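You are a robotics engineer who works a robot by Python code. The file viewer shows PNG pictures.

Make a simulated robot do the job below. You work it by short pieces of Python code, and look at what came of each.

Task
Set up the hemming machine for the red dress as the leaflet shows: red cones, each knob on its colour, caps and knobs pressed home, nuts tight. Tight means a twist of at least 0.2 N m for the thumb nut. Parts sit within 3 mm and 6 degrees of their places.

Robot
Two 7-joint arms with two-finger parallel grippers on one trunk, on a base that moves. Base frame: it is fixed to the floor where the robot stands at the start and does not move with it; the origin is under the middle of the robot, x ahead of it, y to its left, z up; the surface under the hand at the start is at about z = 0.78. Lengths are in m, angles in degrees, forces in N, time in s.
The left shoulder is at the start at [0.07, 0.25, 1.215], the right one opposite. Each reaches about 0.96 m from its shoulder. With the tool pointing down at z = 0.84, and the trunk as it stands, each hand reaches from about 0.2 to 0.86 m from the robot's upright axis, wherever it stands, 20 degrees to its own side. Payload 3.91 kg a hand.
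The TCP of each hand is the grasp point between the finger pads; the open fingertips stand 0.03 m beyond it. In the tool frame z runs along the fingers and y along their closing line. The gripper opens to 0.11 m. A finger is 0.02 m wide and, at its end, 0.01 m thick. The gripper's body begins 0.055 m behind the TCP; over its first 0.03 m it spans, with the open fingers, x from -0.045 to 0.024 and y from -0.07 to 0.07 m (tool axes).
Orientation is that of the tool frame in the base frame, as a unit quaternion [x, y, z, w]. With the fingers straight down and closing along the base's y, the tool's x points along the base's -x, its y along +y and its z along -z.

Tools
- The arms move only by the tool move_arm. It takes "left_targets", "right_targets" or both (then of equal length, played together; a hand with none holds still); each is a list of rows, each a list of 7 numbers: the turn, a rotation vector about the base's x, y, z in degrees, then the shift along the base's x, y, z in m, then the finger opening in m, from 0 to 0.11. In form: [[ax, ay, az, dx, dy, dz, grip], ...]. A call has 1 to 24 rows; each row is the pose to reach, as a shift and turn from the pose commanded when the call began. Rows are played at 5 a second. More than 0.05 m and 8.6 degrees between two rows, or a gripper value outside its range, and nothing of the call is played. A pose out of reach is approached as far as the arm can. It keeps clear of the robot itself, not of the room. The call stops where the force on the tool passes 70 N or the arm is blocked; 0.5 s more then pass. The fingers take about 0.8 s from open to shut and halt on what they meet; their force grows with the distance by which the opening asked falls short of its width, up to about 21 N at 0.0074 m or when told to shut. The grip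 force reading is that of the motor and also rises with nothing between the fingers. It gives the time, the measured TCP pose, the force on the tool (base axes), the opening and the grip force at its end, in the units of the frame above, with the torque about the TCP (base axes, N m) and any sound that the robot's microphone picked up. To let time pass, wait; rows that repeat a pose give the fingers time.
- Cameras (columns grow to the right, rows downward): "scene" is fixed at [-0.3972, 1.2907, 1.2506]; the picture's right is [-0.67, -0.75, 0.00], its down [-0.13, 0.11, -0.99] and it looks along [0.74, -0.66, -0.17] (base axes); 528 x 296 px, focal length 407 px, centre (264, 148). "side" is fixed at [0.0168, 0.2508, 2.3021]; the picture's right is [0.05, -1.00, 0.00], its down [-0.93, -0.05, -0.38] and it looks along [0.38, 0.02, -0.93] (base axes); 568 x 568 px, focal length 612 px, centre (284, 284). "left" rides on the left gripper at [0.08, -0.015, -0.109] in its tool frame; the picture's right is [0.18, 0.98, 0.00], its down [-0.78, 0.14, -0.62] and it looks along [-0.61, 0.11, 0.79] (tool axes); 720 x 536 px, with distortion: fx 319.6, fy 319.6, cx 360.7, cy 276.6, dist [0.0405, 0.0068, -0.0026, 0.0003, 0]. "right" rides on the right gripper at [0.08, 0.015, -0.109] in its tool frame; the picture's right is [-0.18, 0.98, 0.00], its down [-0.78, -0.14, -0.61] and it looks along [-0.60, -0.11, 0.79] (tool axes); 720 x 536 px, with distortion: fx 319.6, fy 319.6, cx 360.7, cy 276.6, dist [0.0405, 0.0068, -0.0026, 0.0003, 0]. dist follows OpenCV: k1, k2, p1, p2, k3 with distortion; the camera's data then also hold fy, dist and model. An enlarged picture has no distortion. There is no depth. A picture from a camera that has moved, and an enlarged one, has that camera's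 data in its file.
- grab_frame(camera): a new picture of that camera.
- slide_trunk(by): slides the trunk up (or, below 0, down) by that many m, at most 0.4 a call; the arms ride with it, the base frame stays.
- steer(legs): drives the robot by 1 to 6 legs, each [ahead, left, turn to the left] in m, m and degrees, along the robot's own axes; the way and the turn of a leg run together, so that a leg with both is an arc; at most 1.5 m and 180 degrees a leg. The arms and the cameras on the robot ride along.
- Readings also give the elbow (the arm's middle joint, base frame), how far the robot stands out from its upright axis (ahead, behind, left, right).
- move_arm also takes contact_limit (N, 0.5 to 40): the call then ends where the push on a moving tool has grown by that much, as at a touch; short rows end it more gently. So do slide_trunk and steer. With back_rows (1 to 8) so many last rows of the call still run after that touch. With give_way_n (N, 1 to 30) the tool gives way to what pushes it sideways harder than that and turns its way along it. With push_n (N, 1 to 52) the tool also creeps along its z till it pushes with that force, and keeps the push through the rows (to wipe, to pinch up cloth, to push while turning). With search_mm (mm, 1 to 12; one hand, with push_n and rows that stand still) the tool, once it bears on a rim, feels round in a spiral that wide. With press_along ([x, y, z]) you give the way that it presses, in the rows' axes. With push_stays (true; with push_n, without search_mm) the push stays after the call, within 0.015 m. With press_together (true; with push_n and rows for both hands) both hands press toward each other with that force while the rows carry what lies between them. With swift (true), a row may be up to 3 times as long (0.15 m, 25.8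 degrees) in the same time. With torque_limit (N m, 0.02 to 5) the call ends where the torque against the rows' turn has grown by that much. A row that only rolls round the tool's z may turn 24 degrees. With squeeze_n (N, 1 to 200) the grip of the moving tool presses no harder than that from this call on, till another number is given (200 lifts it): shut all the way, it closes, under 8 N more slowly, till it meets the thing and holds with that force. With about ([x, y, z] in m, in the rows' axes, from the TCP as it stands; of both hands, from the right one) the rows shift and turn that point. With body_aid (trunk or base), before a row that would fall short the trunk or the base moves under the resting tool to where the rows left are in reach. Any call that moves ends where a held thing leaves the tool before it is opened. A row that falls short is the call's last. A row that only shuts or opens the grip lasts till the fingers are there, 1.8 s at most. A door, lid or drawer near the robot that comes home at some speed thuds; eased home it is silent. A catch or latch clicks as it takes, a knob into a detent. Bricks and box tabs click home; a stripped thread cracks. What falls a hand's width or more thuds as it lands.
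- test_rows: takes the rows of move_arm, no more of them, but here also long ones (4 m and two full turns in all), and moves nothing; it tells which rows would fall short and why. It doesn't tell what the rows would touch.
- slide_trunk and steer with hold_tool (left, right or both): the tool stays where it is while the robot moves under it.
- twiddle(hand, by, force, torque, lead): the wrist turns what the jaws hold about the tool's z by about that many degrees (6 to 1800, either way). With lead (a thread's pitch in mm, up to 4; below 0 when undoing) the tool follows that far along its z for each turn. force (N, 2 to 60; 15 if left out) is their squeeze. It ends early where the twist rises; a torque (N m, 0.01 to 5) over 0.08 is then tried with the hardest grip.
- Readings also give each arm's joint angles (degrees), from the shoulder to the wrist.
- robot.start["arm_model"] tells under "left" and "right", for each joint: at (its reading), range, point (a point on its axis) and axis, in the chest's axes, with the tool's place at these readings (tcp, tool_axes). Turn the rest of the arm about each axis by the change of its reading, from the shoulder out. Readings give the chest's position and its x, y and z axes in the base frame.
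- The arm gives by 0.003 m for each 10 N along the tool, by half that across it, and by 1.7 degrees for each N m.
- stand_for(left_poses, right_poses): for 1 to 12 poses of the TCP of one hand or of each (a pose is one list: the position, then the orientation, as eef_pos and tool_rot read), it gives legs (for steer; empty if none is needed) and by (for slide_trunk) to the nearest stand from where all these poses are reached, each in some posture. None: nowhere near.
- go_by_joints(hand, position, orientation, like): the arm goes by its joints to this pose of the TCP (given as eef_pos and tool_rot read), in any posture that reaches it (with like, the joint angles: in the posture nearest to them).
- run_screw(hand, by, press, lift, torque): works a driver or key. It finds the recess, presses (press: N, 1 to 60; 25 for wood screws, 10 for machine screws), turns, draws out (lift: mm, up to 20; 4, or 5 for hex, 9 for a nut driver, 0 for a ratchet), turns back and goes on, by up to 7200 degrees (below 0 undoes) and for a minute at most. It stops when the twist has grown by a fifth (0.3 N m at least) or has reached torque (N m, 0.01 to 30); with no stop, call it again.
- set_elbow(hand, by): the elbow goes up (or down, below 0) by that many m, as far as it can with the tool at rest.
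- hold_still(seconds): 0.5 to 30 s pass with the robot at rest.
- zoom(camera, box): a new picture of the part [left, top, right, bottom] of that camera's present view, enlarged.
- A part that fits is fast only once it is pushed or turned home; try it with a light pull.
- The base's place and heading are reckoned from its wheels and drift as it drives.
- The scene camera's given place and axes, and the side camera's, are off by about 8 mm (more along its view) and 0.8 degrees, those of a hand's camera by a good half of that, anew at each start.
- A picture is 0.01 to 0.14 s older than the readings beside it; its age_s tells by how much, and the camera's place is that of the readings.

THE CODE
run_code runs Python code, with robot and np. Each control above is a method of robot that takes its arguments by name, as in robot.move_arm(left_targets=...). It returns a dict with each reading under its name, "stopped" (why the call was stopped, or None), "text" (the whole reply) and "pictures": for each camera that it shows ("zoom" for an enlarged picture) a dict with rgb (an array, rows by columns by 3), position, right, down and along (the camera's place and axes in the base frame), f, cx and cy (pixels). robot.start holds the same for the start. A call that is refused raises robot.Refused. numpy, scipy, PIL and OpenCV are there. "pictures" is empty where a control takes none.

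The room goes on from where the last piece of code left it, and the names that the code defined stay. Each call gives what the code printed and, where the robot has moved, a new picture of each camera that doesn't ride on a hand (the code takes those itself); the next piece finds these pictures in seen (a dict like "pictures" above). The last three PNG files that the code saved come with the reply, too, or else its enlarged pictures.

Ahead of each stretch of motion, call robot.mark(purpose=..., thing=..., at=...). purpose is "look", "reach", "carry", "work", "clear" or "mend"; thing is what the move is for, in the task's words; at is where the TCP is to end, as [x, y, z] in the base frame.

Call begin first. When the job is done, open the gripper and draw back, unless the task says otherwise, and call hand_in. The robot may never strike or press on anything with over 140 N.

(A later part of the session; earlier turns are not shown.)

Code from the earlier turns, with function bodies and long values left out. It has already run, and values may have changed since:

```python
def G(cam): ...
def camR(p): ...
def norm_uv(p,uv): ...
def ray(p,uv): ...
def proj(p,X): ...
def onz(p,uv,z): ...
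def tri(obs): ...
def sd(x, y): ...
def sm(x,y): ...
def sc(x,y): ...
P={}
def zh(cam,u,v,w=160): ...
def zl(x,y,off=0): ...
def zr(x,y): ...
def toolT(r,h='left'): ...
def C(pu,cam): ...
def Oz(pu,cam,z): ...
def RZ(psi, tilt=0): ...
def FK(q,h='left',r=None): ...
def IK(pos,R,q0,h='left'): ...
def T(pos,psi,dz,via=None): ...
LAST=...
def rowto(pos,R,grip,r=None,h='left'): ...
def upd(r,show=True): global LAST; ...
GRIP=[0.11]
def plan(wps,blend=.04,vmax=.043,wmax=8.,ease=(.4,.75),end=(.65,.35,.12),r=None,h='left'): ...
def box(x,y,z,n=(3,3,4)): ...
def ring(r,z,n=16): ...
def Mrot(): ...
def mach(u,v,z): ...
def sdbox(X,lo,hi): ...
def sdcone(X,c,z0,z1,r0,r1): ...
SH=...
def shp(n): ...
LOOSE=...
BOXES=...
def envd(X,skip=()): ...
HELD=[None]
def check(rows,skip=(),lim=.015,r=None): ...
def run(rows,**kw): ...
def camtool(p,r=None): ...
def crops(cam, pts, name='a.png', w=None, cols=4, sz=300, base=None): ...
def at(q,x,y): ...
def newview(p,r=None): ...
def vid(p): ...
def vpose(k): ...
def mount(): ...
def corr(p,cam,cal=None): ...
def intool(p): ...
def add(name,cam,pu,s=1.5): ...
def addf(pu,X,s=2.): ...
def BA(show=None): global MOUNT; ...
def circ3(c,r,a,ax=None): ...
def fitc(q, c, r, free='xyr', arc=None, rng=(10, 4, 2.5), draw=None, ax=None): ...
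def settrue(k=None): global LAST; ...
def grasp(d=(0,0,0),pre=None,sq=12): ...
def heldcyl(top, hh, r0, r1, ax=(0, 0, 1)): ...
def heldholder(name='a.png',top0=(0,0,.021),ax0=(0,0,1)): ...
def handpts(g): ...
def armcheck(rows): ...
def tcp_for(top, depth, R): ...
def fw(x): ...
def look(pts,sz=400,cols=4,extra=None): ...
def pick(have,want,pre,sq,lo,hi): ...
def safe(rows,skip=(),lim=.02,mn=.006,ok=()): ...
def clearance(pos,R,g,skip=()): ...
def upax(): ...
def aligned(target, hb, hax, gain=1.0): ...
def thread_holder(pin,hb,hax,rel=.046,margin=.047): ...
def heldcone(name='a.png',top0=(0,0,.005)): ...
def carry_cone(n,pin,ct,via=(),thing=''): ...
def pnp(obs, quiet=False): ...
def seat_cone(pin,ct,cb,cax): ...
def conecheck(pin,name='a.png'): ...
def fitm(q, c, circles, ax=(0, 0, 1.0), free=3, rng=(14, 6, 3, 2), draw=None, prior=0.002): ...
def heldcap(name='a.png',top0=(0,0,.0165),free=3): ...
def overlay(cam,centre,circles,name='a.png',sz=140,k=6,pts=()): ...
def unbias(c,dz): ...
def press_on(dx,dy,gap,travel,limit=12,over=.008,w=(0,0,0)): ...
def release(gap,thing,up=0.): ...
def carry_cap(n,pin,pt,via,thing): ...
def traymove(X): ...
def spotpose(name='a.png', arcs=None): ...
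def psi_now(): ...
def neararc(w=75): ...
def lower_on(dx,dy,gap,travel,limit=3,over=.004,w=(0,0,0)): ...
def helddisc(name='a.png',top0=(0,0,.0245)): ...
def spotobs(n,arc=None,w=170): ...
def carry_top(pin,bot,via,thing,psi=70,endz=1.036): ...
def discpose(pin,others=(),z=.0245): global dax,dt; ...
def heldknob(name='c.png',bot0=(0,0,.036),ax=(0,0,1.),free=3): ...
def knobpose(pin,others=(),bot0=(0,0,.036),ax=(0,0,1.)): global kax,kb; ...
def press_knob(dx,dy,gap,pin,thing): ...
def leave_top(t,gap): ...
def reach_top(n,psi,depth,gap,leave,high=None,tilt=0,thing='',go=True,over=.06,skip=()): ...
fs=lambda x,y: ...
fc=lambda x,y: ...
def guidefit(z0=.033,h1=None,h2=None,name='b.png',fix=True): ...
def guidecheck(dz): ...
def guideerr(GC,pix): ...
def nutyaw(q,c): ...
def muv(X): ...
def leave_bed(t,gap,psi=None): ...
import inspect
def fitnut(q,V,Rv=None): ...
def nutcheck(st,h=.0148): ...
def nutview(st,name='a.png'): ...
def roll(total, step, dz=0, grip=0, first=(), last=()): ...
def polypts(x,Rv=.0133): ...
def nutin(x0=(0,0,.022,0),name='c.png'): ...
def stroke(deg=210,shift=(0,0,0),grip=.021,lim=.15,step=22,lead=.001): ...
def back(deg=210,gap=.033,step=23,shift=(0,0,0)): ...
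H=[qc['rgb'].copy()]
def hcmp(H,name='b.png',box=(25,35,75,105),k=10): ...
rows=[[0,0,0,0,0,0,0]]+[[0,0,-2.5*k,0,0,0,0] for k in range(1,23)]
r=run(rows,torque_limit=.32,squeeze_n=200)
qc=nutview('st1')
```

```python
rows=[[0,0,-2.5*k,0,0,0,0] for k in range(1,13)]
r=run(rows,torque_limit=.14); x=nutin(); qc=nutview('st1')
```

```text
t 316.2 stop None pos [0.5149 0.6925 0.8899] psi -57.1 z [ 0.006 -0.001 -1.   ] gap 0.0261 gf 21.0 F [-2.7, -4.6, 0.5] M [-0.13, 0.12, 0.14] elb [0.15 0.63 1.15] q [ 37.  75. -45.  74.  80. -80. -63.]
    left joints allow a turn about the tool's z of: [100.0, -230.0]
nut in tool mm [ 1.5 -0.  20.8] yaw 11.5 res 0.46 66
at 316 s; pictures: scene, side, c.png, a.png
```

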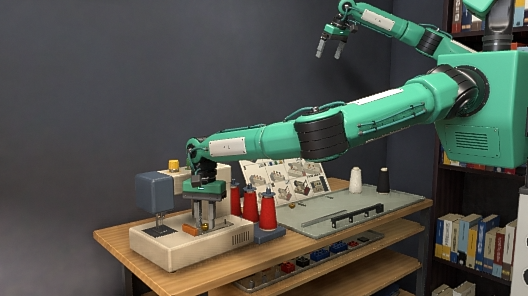

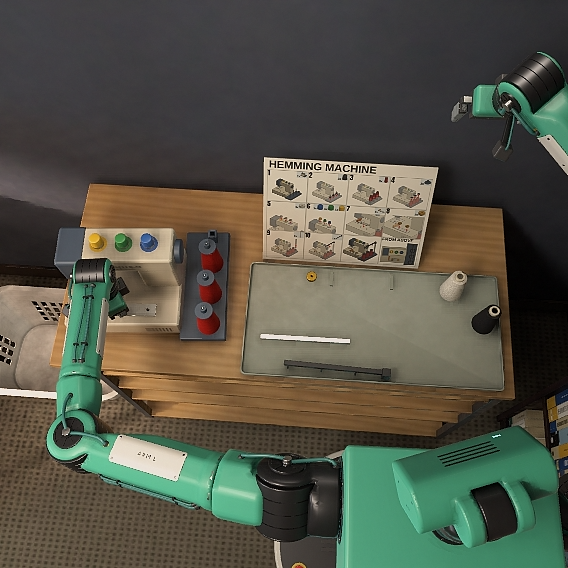

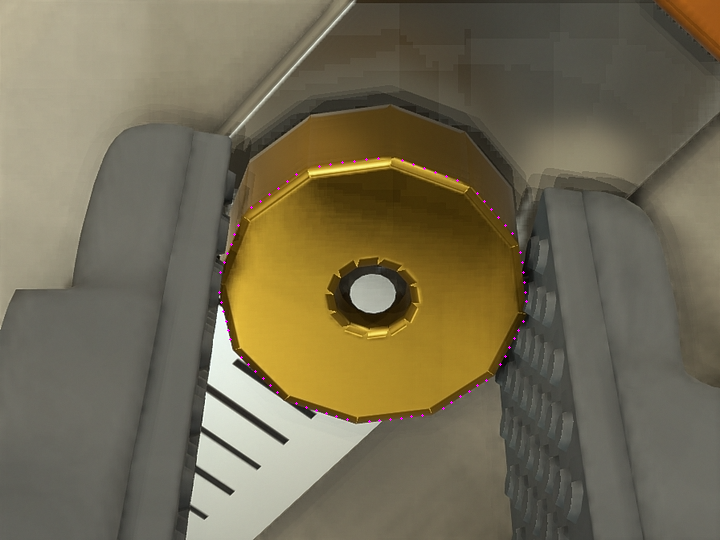

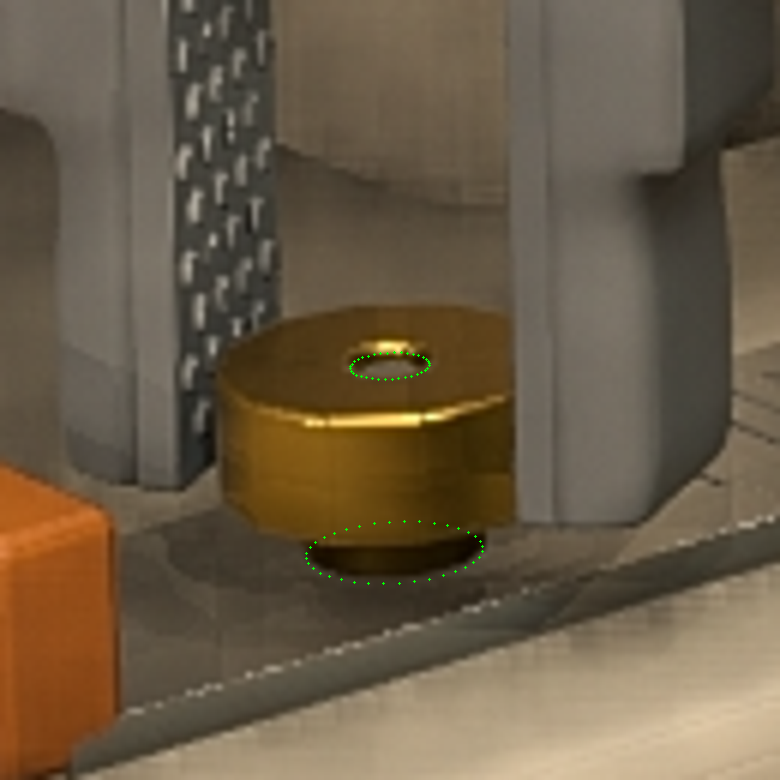

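```python
for i in range(3):
    g=robot.grab_frame(camera='side'); print({k:g[k] for k in g if k in('t','left_moment','left_ft_force','left_finger_gap')}, list(g.keys())[:12] if i==0 else '')
print(g['text'][:500])
```

```text
{} ['stopped', 'text', 'taken', 'pictures']
{} 
{} 
taken
at 316 s; pictures: none, as the robot has not moved
```

```python
r=run([[0,0,0,0,0,0,.032],[0,0,9,0,0,-.0004,.032],[0,0,18.5,0,0,-.0008,.032],[0,0,18.5,0,0,-.0008,.032],[0,0,18.5,0,0,-.0008,0]])
x=nutin(name='b.png'); a0=psi_now()-np.degrees(x[3])
r=run([[0,0,-1.5*k,0,0,0,0] for k in range(1,15)],torque_limit=.25); x=nutin(); print('nut turned',a0-(psi_now()-np.degrees(x[3])))
```

```text
t 318.9 stop None pos [0.5166 0.6925 0.8888] psi -39.2 z [ 0.003  0.001 -1.   ] gap 0.0254 gf 20.8 F [-2.3, -0.9, -0.1] M [-0.06, 0.06, 0.09] elb [0.15 0.63 1.14] q [ 36.  75. -44.  74.  80. -80. -45.]
    left joints allow a turn about the tool's z of: [120.0, -220.0]
nut in tool mm [-1.3  0.3 23. ] yaw -0.7 res 0.36 65
t 322.2 stop stopped in row 9 (left hand): the torque grew by the amount asked; the commanded pose is now the measured one pos [0.5169 0.6921 0.8889] psi -49.8 z [ 0.005 -0.003 -1.   ] gap 0.0254 gf 21.2 F [-1.9, -2.2, 0.1] M [0.02, -0.02, -0.08] elb [0.15 0.63 1.14] q [ 37.  75. -44.  74.  80. -80. -56.]
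    left joints allow a turn about the tool's z of: [110.0, -230.0] | stopped in row 9 (left hand): the torque grew by the amount asked; the commanded pose is now the measured one
nut in tool mm [-1.2  0.3 23.5] yaw -0.3 res 0.91 62
nut turned 11.057040250965414
at 322 s; pictures: scene, side, b.png, c.png
```

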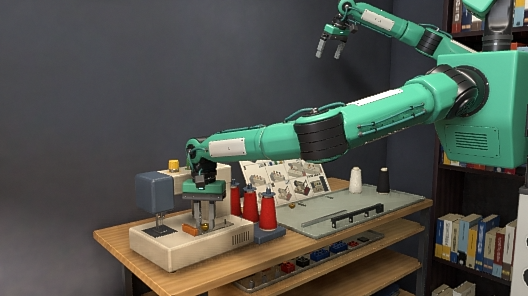

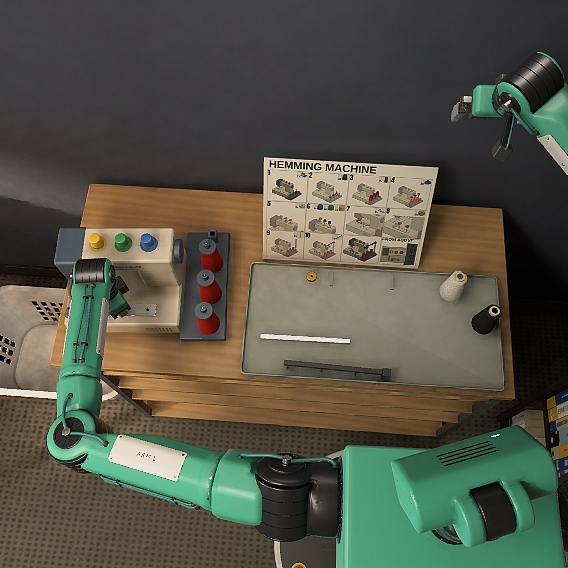

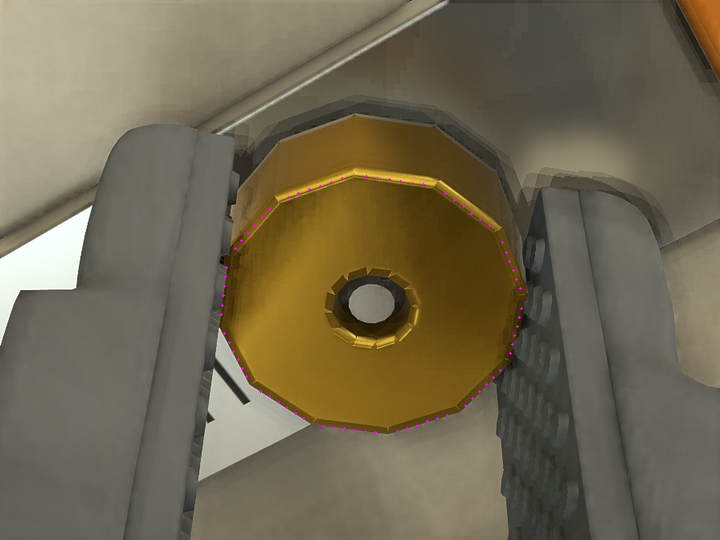

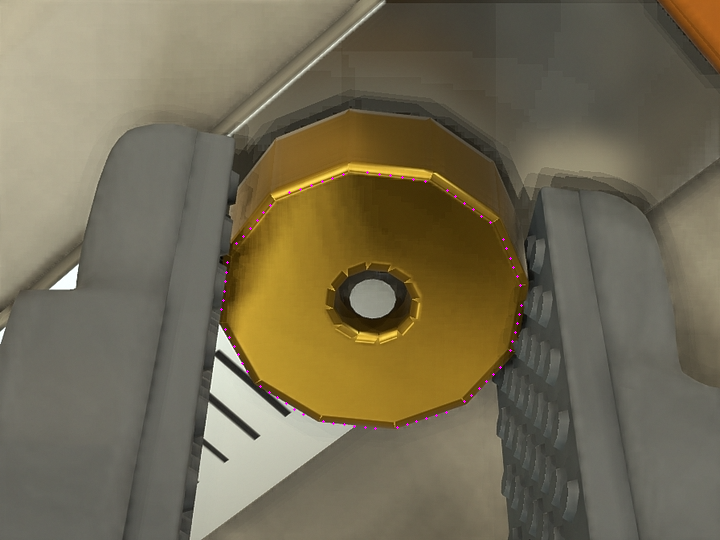

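```python
r=run([[0,0,-a,0,0,0,0] for a in(3,6,9,11)]); x=nutin()
```

```text
t 323.4 stop None pos [0.5166 0.6916 0.889 ] psi -60.2 z [ 0.004  0.002 -1.   ] gap 0.0257 gf 21.0 F [-0.8, 1.0, -0.5] M [0.09, -0.07, 0.2] elb [0.15 0.63 1.14] q [ 37.  75. -44.  74.  80. -80. -66.]
    left joints allow a turn about the tool's z of: [100.0, -240.0]
nut in tool mm [-0.8  0.2 24.1] yaw -6.1 res 0.63 59
at 323 s; pictures: scene, side, c.png
```

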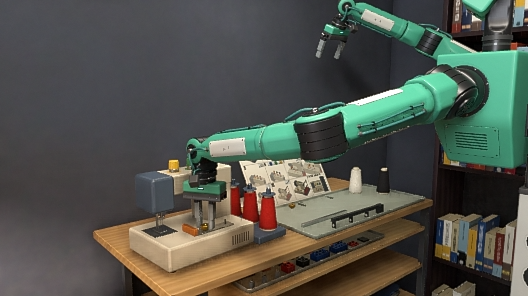

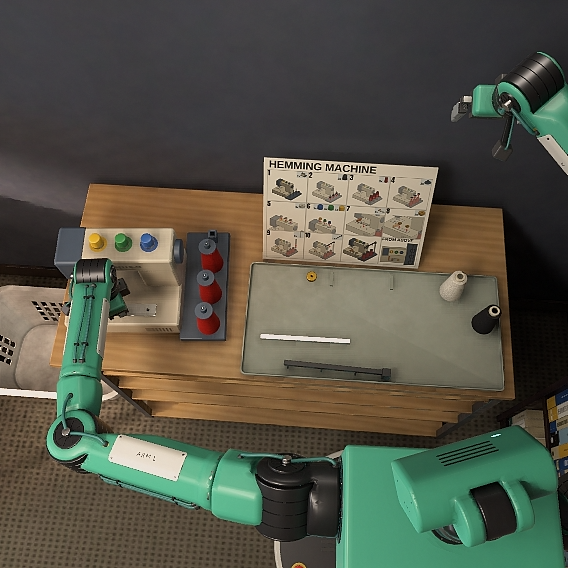

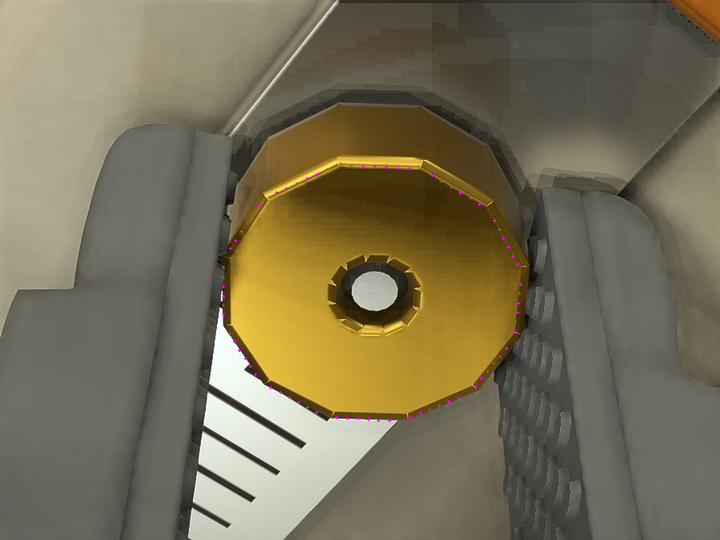

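```python
r=run([[0,0,0,0,0,0,.032],[0,0,6.5,0,0,-.001,.032]])
x=nutin(name='b.png'); a0=psi_now()-np.degrees(x[3])
r=robot.twiddle(hand='left',by=40,force=60,torque=.26,lead=1.0); upd(r); print(r['text'][-300:]); print(r['stopped'])
x=nutin(); print('nut turned',a0-(psi_now()-np.degrees(x[3])))
```

```text
t 324.2 stop None pos [0.517  0.6922 0.8873] psi -54.0 z [ 0.002 -0.001 -1.   ] gap 0.0318 gf 0.1 F [-0.4, 0.7, 0.7] M [0.01, 0.0, -0.03] elb [0.15 0.63 1.14] q [ 36.  75. -44.  73.  80. -80. -60.]
    left joints allow a turn about the tool's z of: [110.0, -230.0]
nut in tool mm [-1.2  0.4 22.8] yaw -1.7 res 0.63 63
t 334.8 stop the twist at the wrist rose to the torque asked for pos [0.5174 0.692  0.8876] psi -56.8 z [ 0.002  0.004 -1.   ] gap 0.0404 gf 0.3 F [1.2, 0.1, 0.1] M [-0.02, 0.02, -0.01] elb [0.15 0.63 1.14] q [ 36.  75. -43.  74.  80. -80. -62.]
    fingers rolled: 1.0 | strokes: 2 | stopped: the twist at the wrist rose to the torque asked for
 0.274]
robot x, y, heading: [0.0002, 0.0017, -0.1]
stands out: [0.76, 0.29, 0.775, 0.409]
chest position: [0.0056, 0.003, 1.2307]
chest axes: [[1.0, 0.0, -0.0038], [0.0, 1.0, -0.0019], [0.0038, 0.0019, 1.0]]
fingers rolled: 1.0
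strokes: 2
stopped: the twist at the wrist rose to the torque asked for
the twist at the wrist rose to the torque asked for
nut in tool mm [-0.7  0.  23. ] yaw -1.3 res 0.71 59
nut turned 3.2207346264185404
at 335 s; pictures: scene, side, b.png, c.png
```

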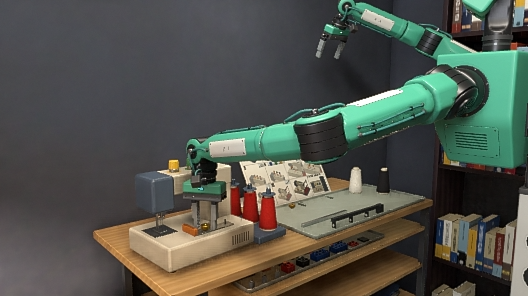

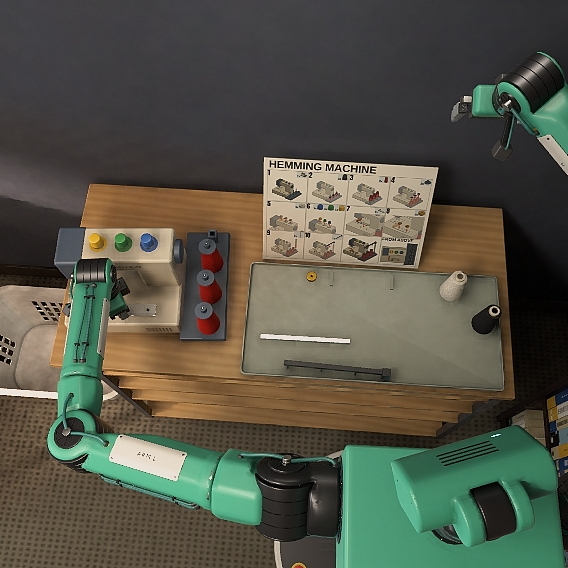

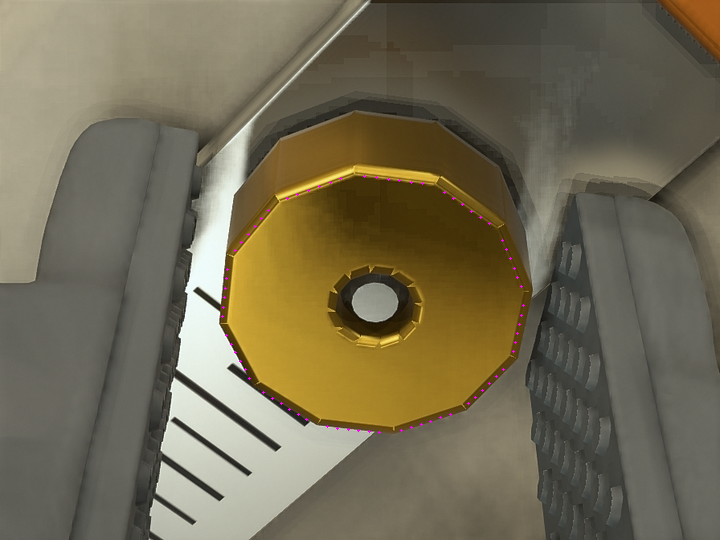

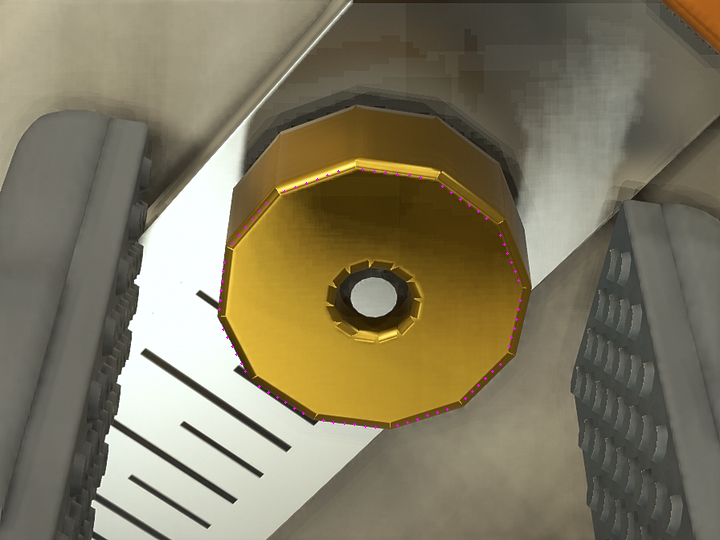

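```python
GRIP[0]=.0407; HELD[0]=None
P['nut1']=np.r_[P['st1'][:2],.866]; LOOSE['nut1']=None
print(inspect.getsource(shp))
t,M=toolT(LAST)
leave=[(t+[0,0,.045],None,None,.02),(np.r_[t[0]-.025,t[1]-.05,1.0],RZ(-15),.042,.05),(np.r_[.50,.45,1.01],RZ(5),.042,.06)]
try: rows=reach_top('nutA',9.5,.004,.042,leave,thing='second thumb nut',go=False,skip=('nut1','st1','gfence','gplate','bed'))
except AssertionError as e: print(e)
print(rows.round(3)[:5])
```

```text
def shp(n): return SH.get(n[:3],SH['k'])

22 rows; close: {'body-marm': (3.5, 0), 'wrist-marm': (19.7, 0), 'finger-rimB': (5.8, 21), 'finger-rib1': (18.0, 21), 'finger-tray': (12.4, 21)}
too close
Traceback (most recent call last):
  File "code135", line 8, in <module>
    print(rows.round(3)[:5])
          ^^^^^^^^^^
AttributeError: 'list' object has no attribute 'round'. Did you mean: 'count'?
at 335 s; pictures: none, as the robot has not moved
```

```python
q,d=overlay('side',P['nutA'],[(P['nutA'],.0133),(P['nutA'],.0035)],'a.png',sz=200,k=4,pts=[(x,y,.7935) for x in(.675,.68,.69) for y in(.19,.215,.24)])
```

```text
at 335 s; pictures: a.png
```

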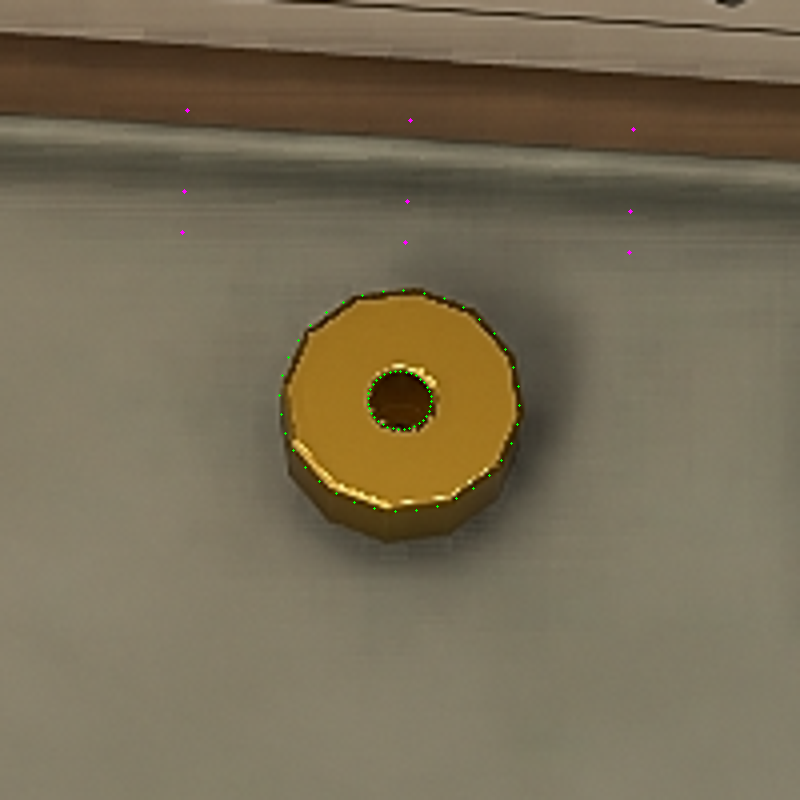

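```python
SH['nut']=SH.get('nut',(.0144,.0135,.0135))
BOXES['rimB']=([0.680,-0.28,0.78],[0.69,0.39,0.7935])
t,M=toolT(LAST); Rg=RZ(9.5); g=tcp_for(P['nutA'],.005,Rg)
wps=[(t+[-.001,0,.045],None,None,.02),(np.r_[t[0]-.025,t[1]-.05,1.0],RZ(-15),.042,.05),(np.r_[.51,.45,1.01],RZ(5),.042,.06),(np.r_[g[0]-.035,g[1]+.06,.93],Rg,.042,.05),(g+[0,0,.055],Rg,.042,.03),(g,)]
rows=plan(wps); b=check(rows,skip=('nutA','nut1','st1','gplate'),lim=.02); armcheck(rows); assert len(rows)<=24
assert all(v[0]>.005 or v[1]==0 for k,v in b.items())
robot.mark(purpose='reach',thing='second thumb nut',at=(g-[0,0,.003]).tolist()); r=run(rows)
x=nutin((0,0,.025,0)); t,M=toolT(LAST); print(M.T@(P['nutA']-t)); qc=nutview('st1')
```

```text
22 rows; close: {'finger-bed': (14.6, 0), 'finger-gfence': (11.3, 0), 'body-marm': (3.6, 0), 'wrist-marm': (19.8, 0), 'finger-rimB': (10.8, 21), 'finger-tray': (11.4, 21), 'finger-rib1': (17.9, 21)}
arm (np.float64(0.057), 'marm', 0) ik err 0.0 q [ 50.  29. -57.  79.  55. -92.  48.] elbow [0.35 0.43 1.01]
t 340.1 stop None pos [0.652  0.2142 0.8214] psi 9.5 z [ 0.    -0.006 -1.   ] gap 0.0419 gf 0.0 F [-0.8, -0.2, 0.1] M [0.0, 0.03, 0.0] elb [0.35 0.43 1.01] q [ 50.  30. -56.  79.  54. -92.  48.]
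    left joints allow a turn about the tool's z of: [220.0, -170.0]
nut in tool mm [-2.   0.4 23.4] yaw -1.0 res 0.40 68
[-0.0023  0.0007  0.024 ]
at 340 s; pictures: scene, side, c.png, a.png
```

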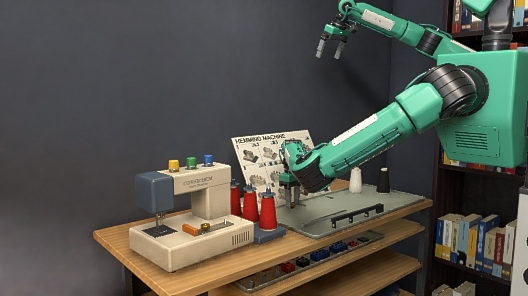

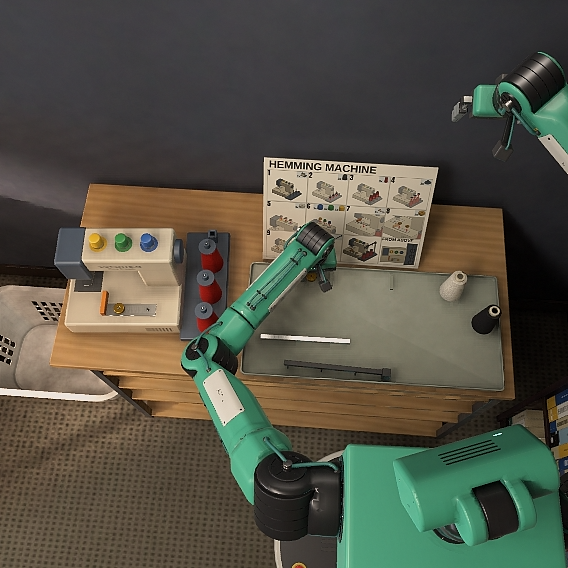

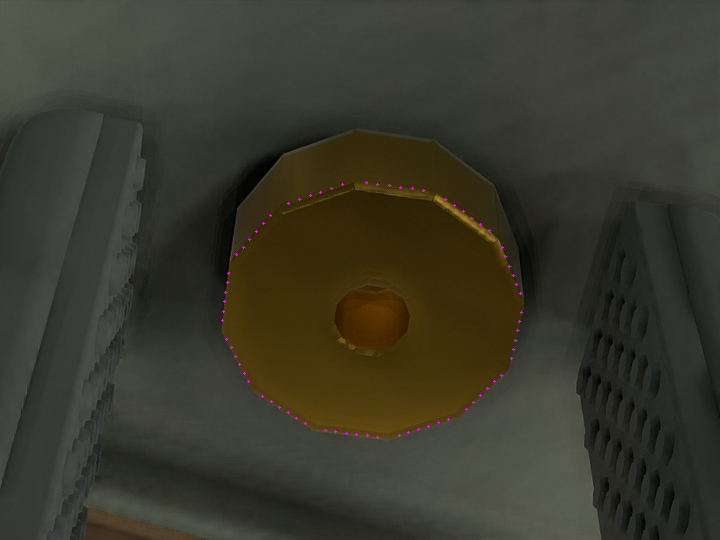

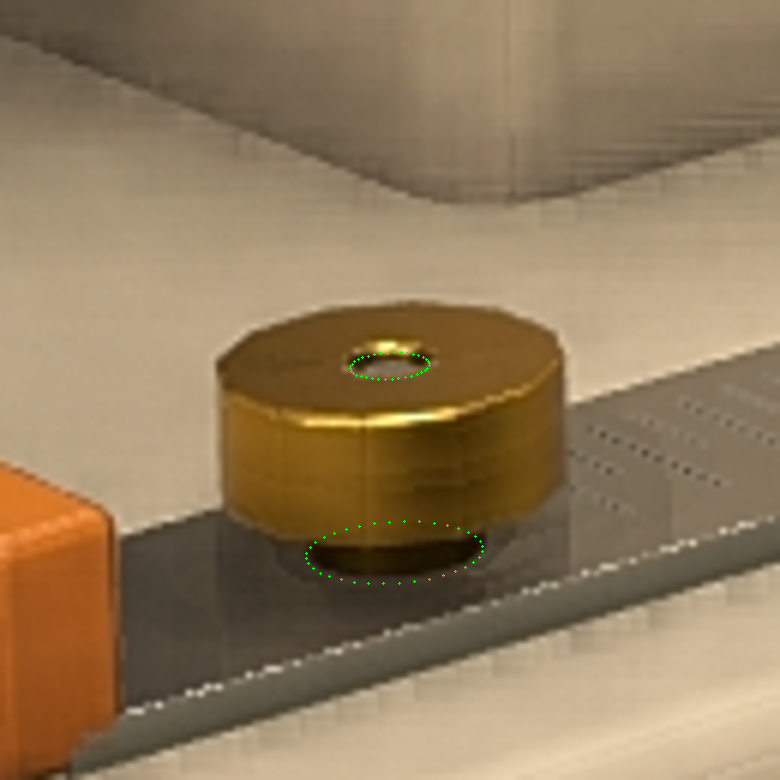

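```python
t,M=toolT(LAST); d=M@(np.array([-.0022,.0005,.0238])-[0,0,.0222])
r=run([[0,0,0,*d,.036],[0,0,0,*d,.031],[0,0,0,*d,0]],squeeze_n=200); assert .022<r['left_finger_gap']<.029
x=nutin((0,0,.023,0))
```

```text
t 341.2 stop None pos [0.6551 0.214  0.8193] psi 9.5 z [ 0.004  0.002 -1.   ] gap 0.0255 gf 21.3 F [-0.2, 0.4, 0.9] M [-0.01, 0.02, 0.01] elb [0.35 0.43 1.01] q [ 50.  29. -56.  79.  54. -92.  48.]
    left joints allow a turn about the tool's z of: [220.0, -170.0]
nut in tool mm [-1.6  0.4 24.9] yaw -0.0 res 0.93 63
at 341 s; pictures: scene, side, c.png
```

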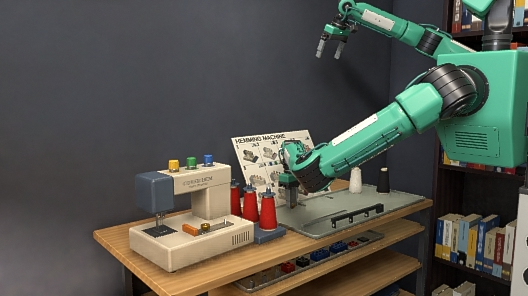

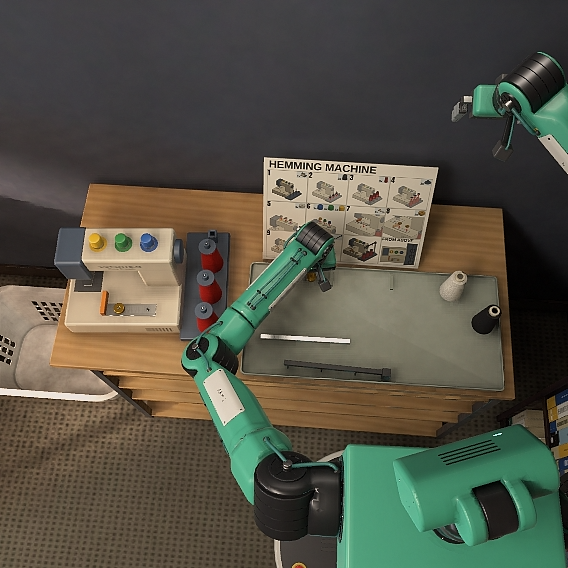

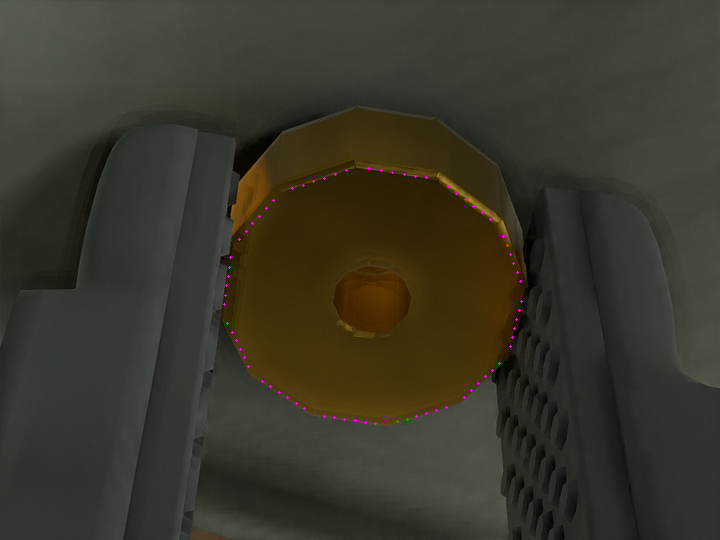

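```python
NP=zh('left',353,235,130); NT=onz(intool(NP),(372,299),.0225); NB=NT+[0,0,.0144]; print(NT)
LOOSE.pop('nutA',None); HELD[0]=heldcyl(NT,.0144,.013,.0133)
t,M=toolT(LAST); Rg=RZ(12); g=P['st2']+[.0005,0,.0065]-Rg.apply(NB)
wps=[(t+[-.003,0,.05],None,0,.03),(np.r_[.58,.33,1.0],RZ(11),0,.08),(np.r_[.51,.53,1.005],Rg,0,.06),(g+[-.002,-.003,.055],Rg,0,.04),(g,)]
rows=plan(wps); safe(rows,skip=('st2',)); armcheck(rows); print(g)
robot.mark(purpose='carry',thing='second thumb nut',at=(g-[0,0,.014]).tolist()); r=run(rows)
qs,qc=nutcheck('st2',.017); q2=nutview('st2','b.png')
```

```text
[0.0003 0.0001 0.0225]
17 rows; close: {'finger-rimB': (11.4, 0), 'finger-tray': (12.3, 0), 'held-rimB': (12.2, 0), 'held-tray': (5.4, 0), 'body-column': (16.5, 16), 'body-marm': (16.5, 16)}
arm (np.float64(0.061), 'column', 16) ik err 0.0 q [ 34.  75. -40.  85.  78. -84.  16.] elbow [0.15 0.63 1.15]
[0.5202 0.6234 0.9093]
t 345.6 stop None pos [0.5211 0.6217 0.9103] psi 12.1 z [-0.007 -0.007 -1.   ] gap 0.0255 gf 21.4 F [0.8, 0.4, 0.0] M [0.01, 0.0, 0.03] elb [0.15 0.64 1.15] q [ 38.  76. -44.  85.  80. -84.  17.]
    left joints allow a turn about the tool's z of: [190.0, -150.0]
at 346 s; pictures: scene, side, a.png, b.png
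```

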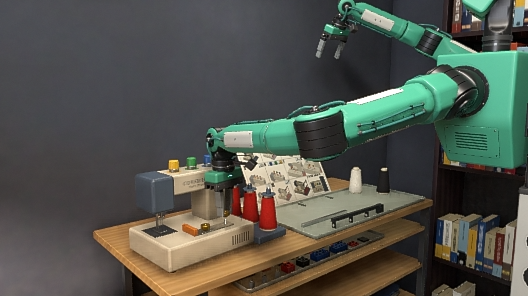

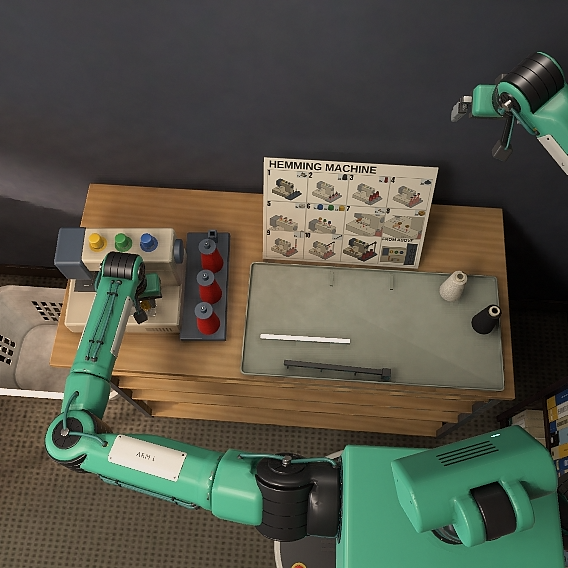

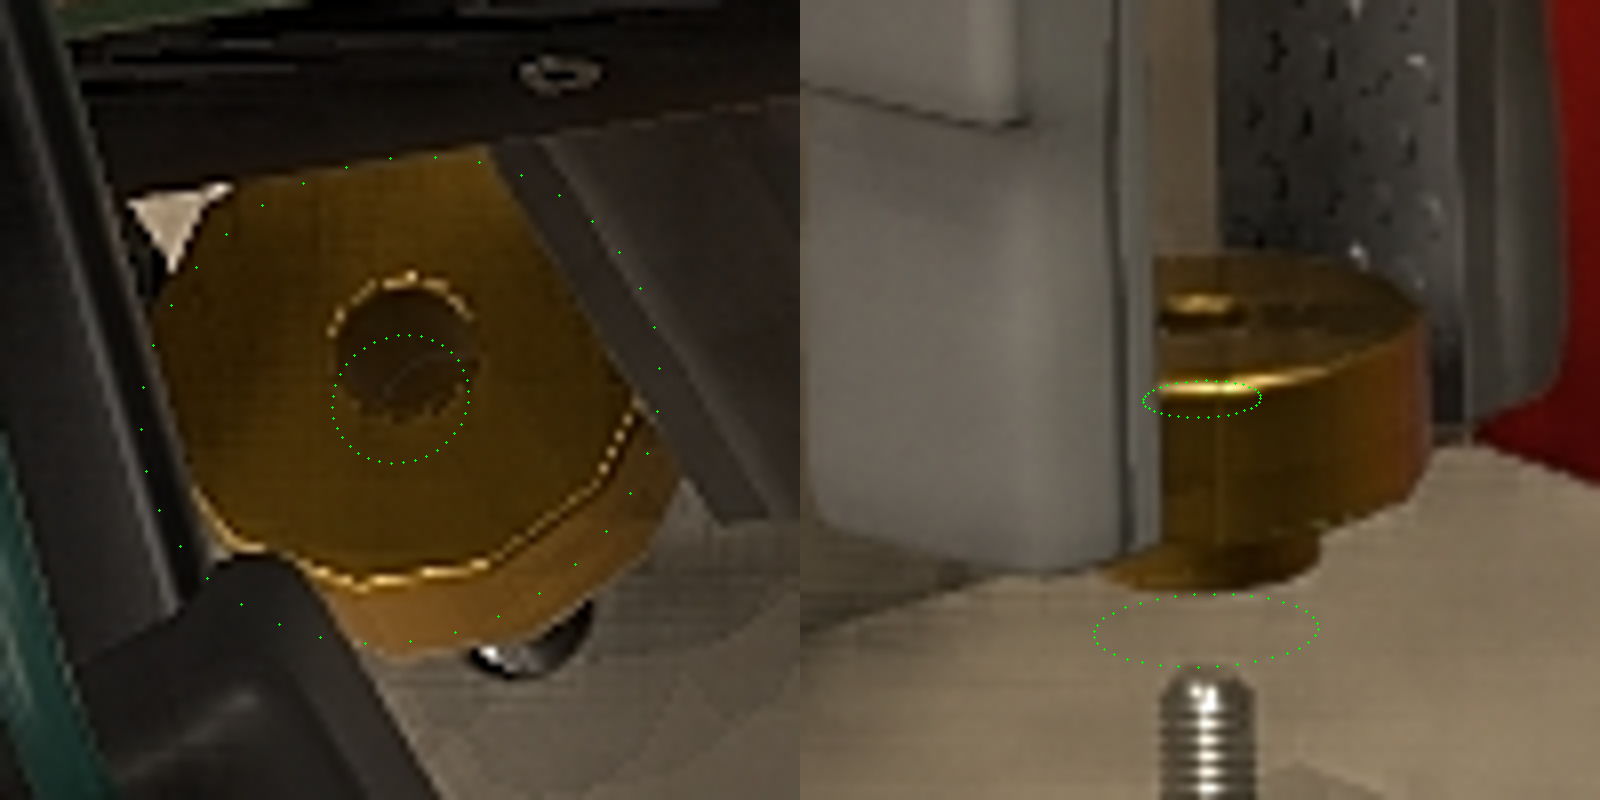

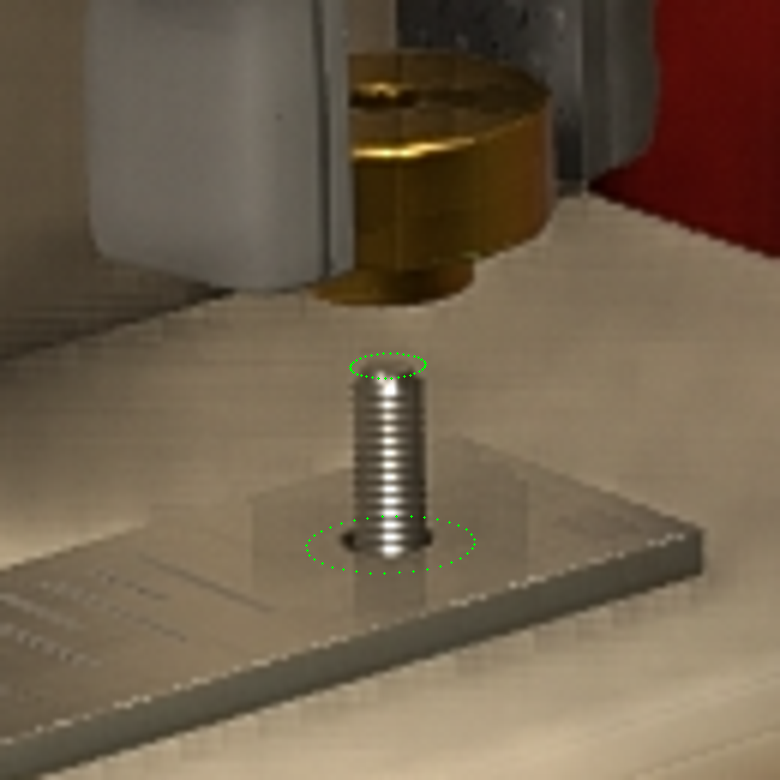

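```python
X,e=tri([(qs,(403/8,348/8)),(qc,(400/8,311/8))]); print(e,(X-P['st2'])*1000)
dd=P['st2']-X; gap=-dd[2]-.0148
r=run([[0,0,0,dd[0],dd[1],-z,0] for z in (.002,gap-.002,gap+.001,gap+.005,gap+.009,gap+.013,gap+.016)],contact_limit=4)
qs,qc=nutcheck('st2'); q2=nutview('st2','b.png')
```

```text
[0.2, 0.2] [ 1.1546 -0.9354 21.9404]
t 347.6 stop stopped in row 7 (left hand): the force on the tool changed by as much as was asked; the commanded pose now lies on the row's line, as far along as the tool got pos [0.5208 0.624  0.8931] psi 12.1 z [-0.007 -0.013 -1.   ] gap 0.0255 gf 21.1 F [1.3, -2.4, -0.6] M [-0.01, -0.03, 0.0] elb [0.16 0.63 1.14] q [ 36.  75. -45.  84.  80. -82.  16.]
    left joints allow a turn about the tool's z of: [180.0, -150.0] | stopped in row 7 (left hand): the force on the tool changed by as much as was asked; the commanded pose now lies on the row's line, as far along as the tool got
at 348 s; pictures: scene, side, a.png, b.png
```

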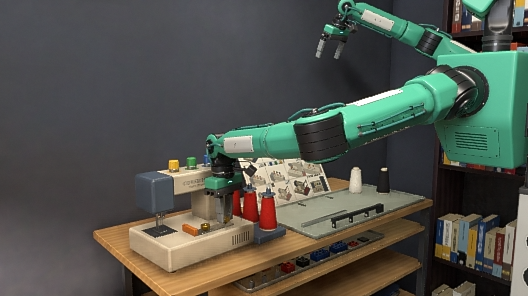

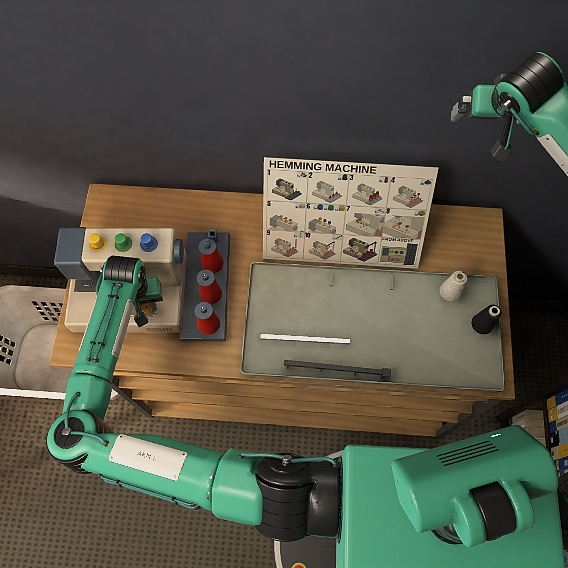

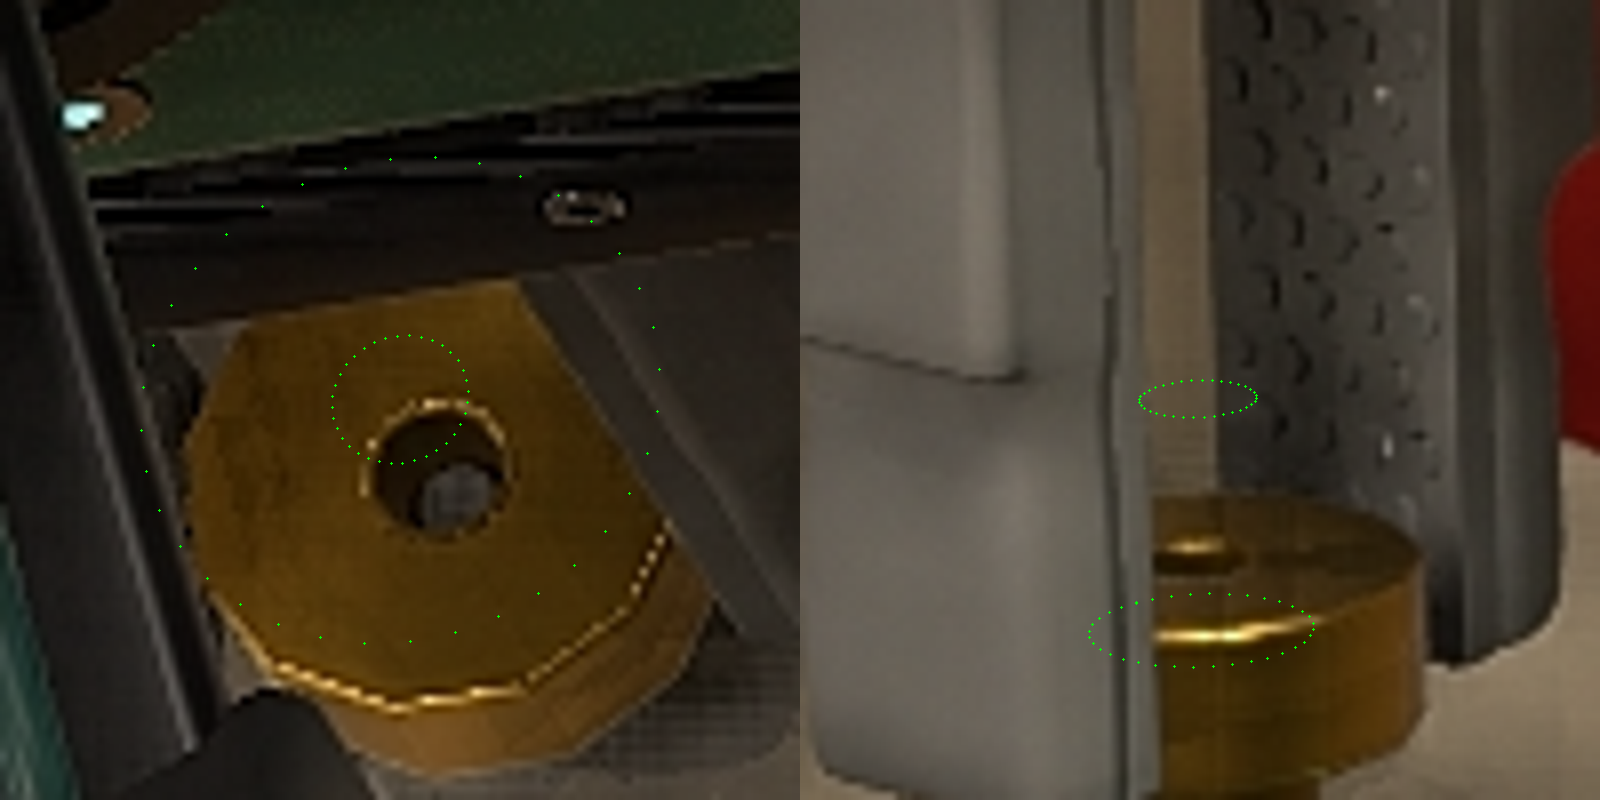

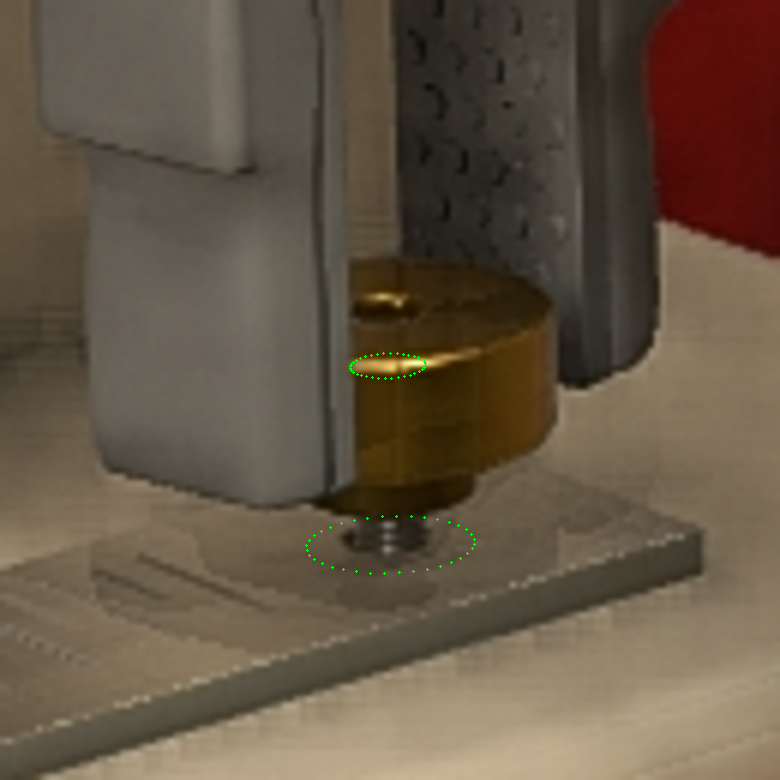

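```python
robot.mark(purpose='work',thing='second thumb nut',at=[*P['st2'][:2],.889])
rows=roll(-120,20,-.0004,0,first=(8,),last=(10,4))
for v in rows: v[5]-=.0008
r=run(rows,torque_limit=.15); H=[nutview('st2')['rgb'].copy()]
assert not r['stopped']
r=back(); x=nutin(); t,M=toolT(LAST); off=M@np.r_[x[:2],0]; print(off)
assert np.linalg.norm(off)<.003
r=stroke(shift=off*.5 if np.linalg.norm(off)>.0015 else (0,0,0)); H.append(nutview('st2')['rgb'].copy()); hcmp(H)
```

```text
t 349.6 stop None pos [0.5184 0.6219 0.8929] psi -107.8 z [-0.005 -0.004 -1.   ] gap 0.0255 gf 20.6 F [1.3, -8.1, 1.2] M [-0.27, -0.04, 0.04] elb [0.15 0.63 1.15] q [  37.   76.  -46.   84.   79.  -81. -103.]
    left joints allow a turn about the tool's z of: [70.0, -270.0]
t 353.8 stop None pos [0.5198 0.6237 0.8937] psi 102.2 z [ 0.007 -0.001 -1.   ] gap 0.0334 gf 0.1 F [0.3, -0.8, 0.3] M [0.0, 0.04, -0.01] elb [0.15 0.63 1.13] q [ 31.  74. -37.  84.  76. -83. 106.]
    left joints allow a turn about the tool's z of: [270.0, -60.0]
nut in tool mm [ 1.1  1.6 20.9] yaw -2.0 res 0.23 68
[-0.0014 -0.0014 -0.    ]
t 357.1 stop None pos [0.5192 0.6217 0.8926] psi -108.2 z [-0.003 -0.002 -1.   ] gap 0.0256 gf 12.4 F [-1.1, -6.3, 1.6] M [-0.23, -0.03, 0.05] elb [0.15 0.64 1.14] q [  38.   76.  -47.   84.   80.  -81. -103.]
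    left joints allow a turn about the tool's z of: [70.0, -270.0]
at 357 s; pictures: scene, side, c.png, a.png, b.png
```

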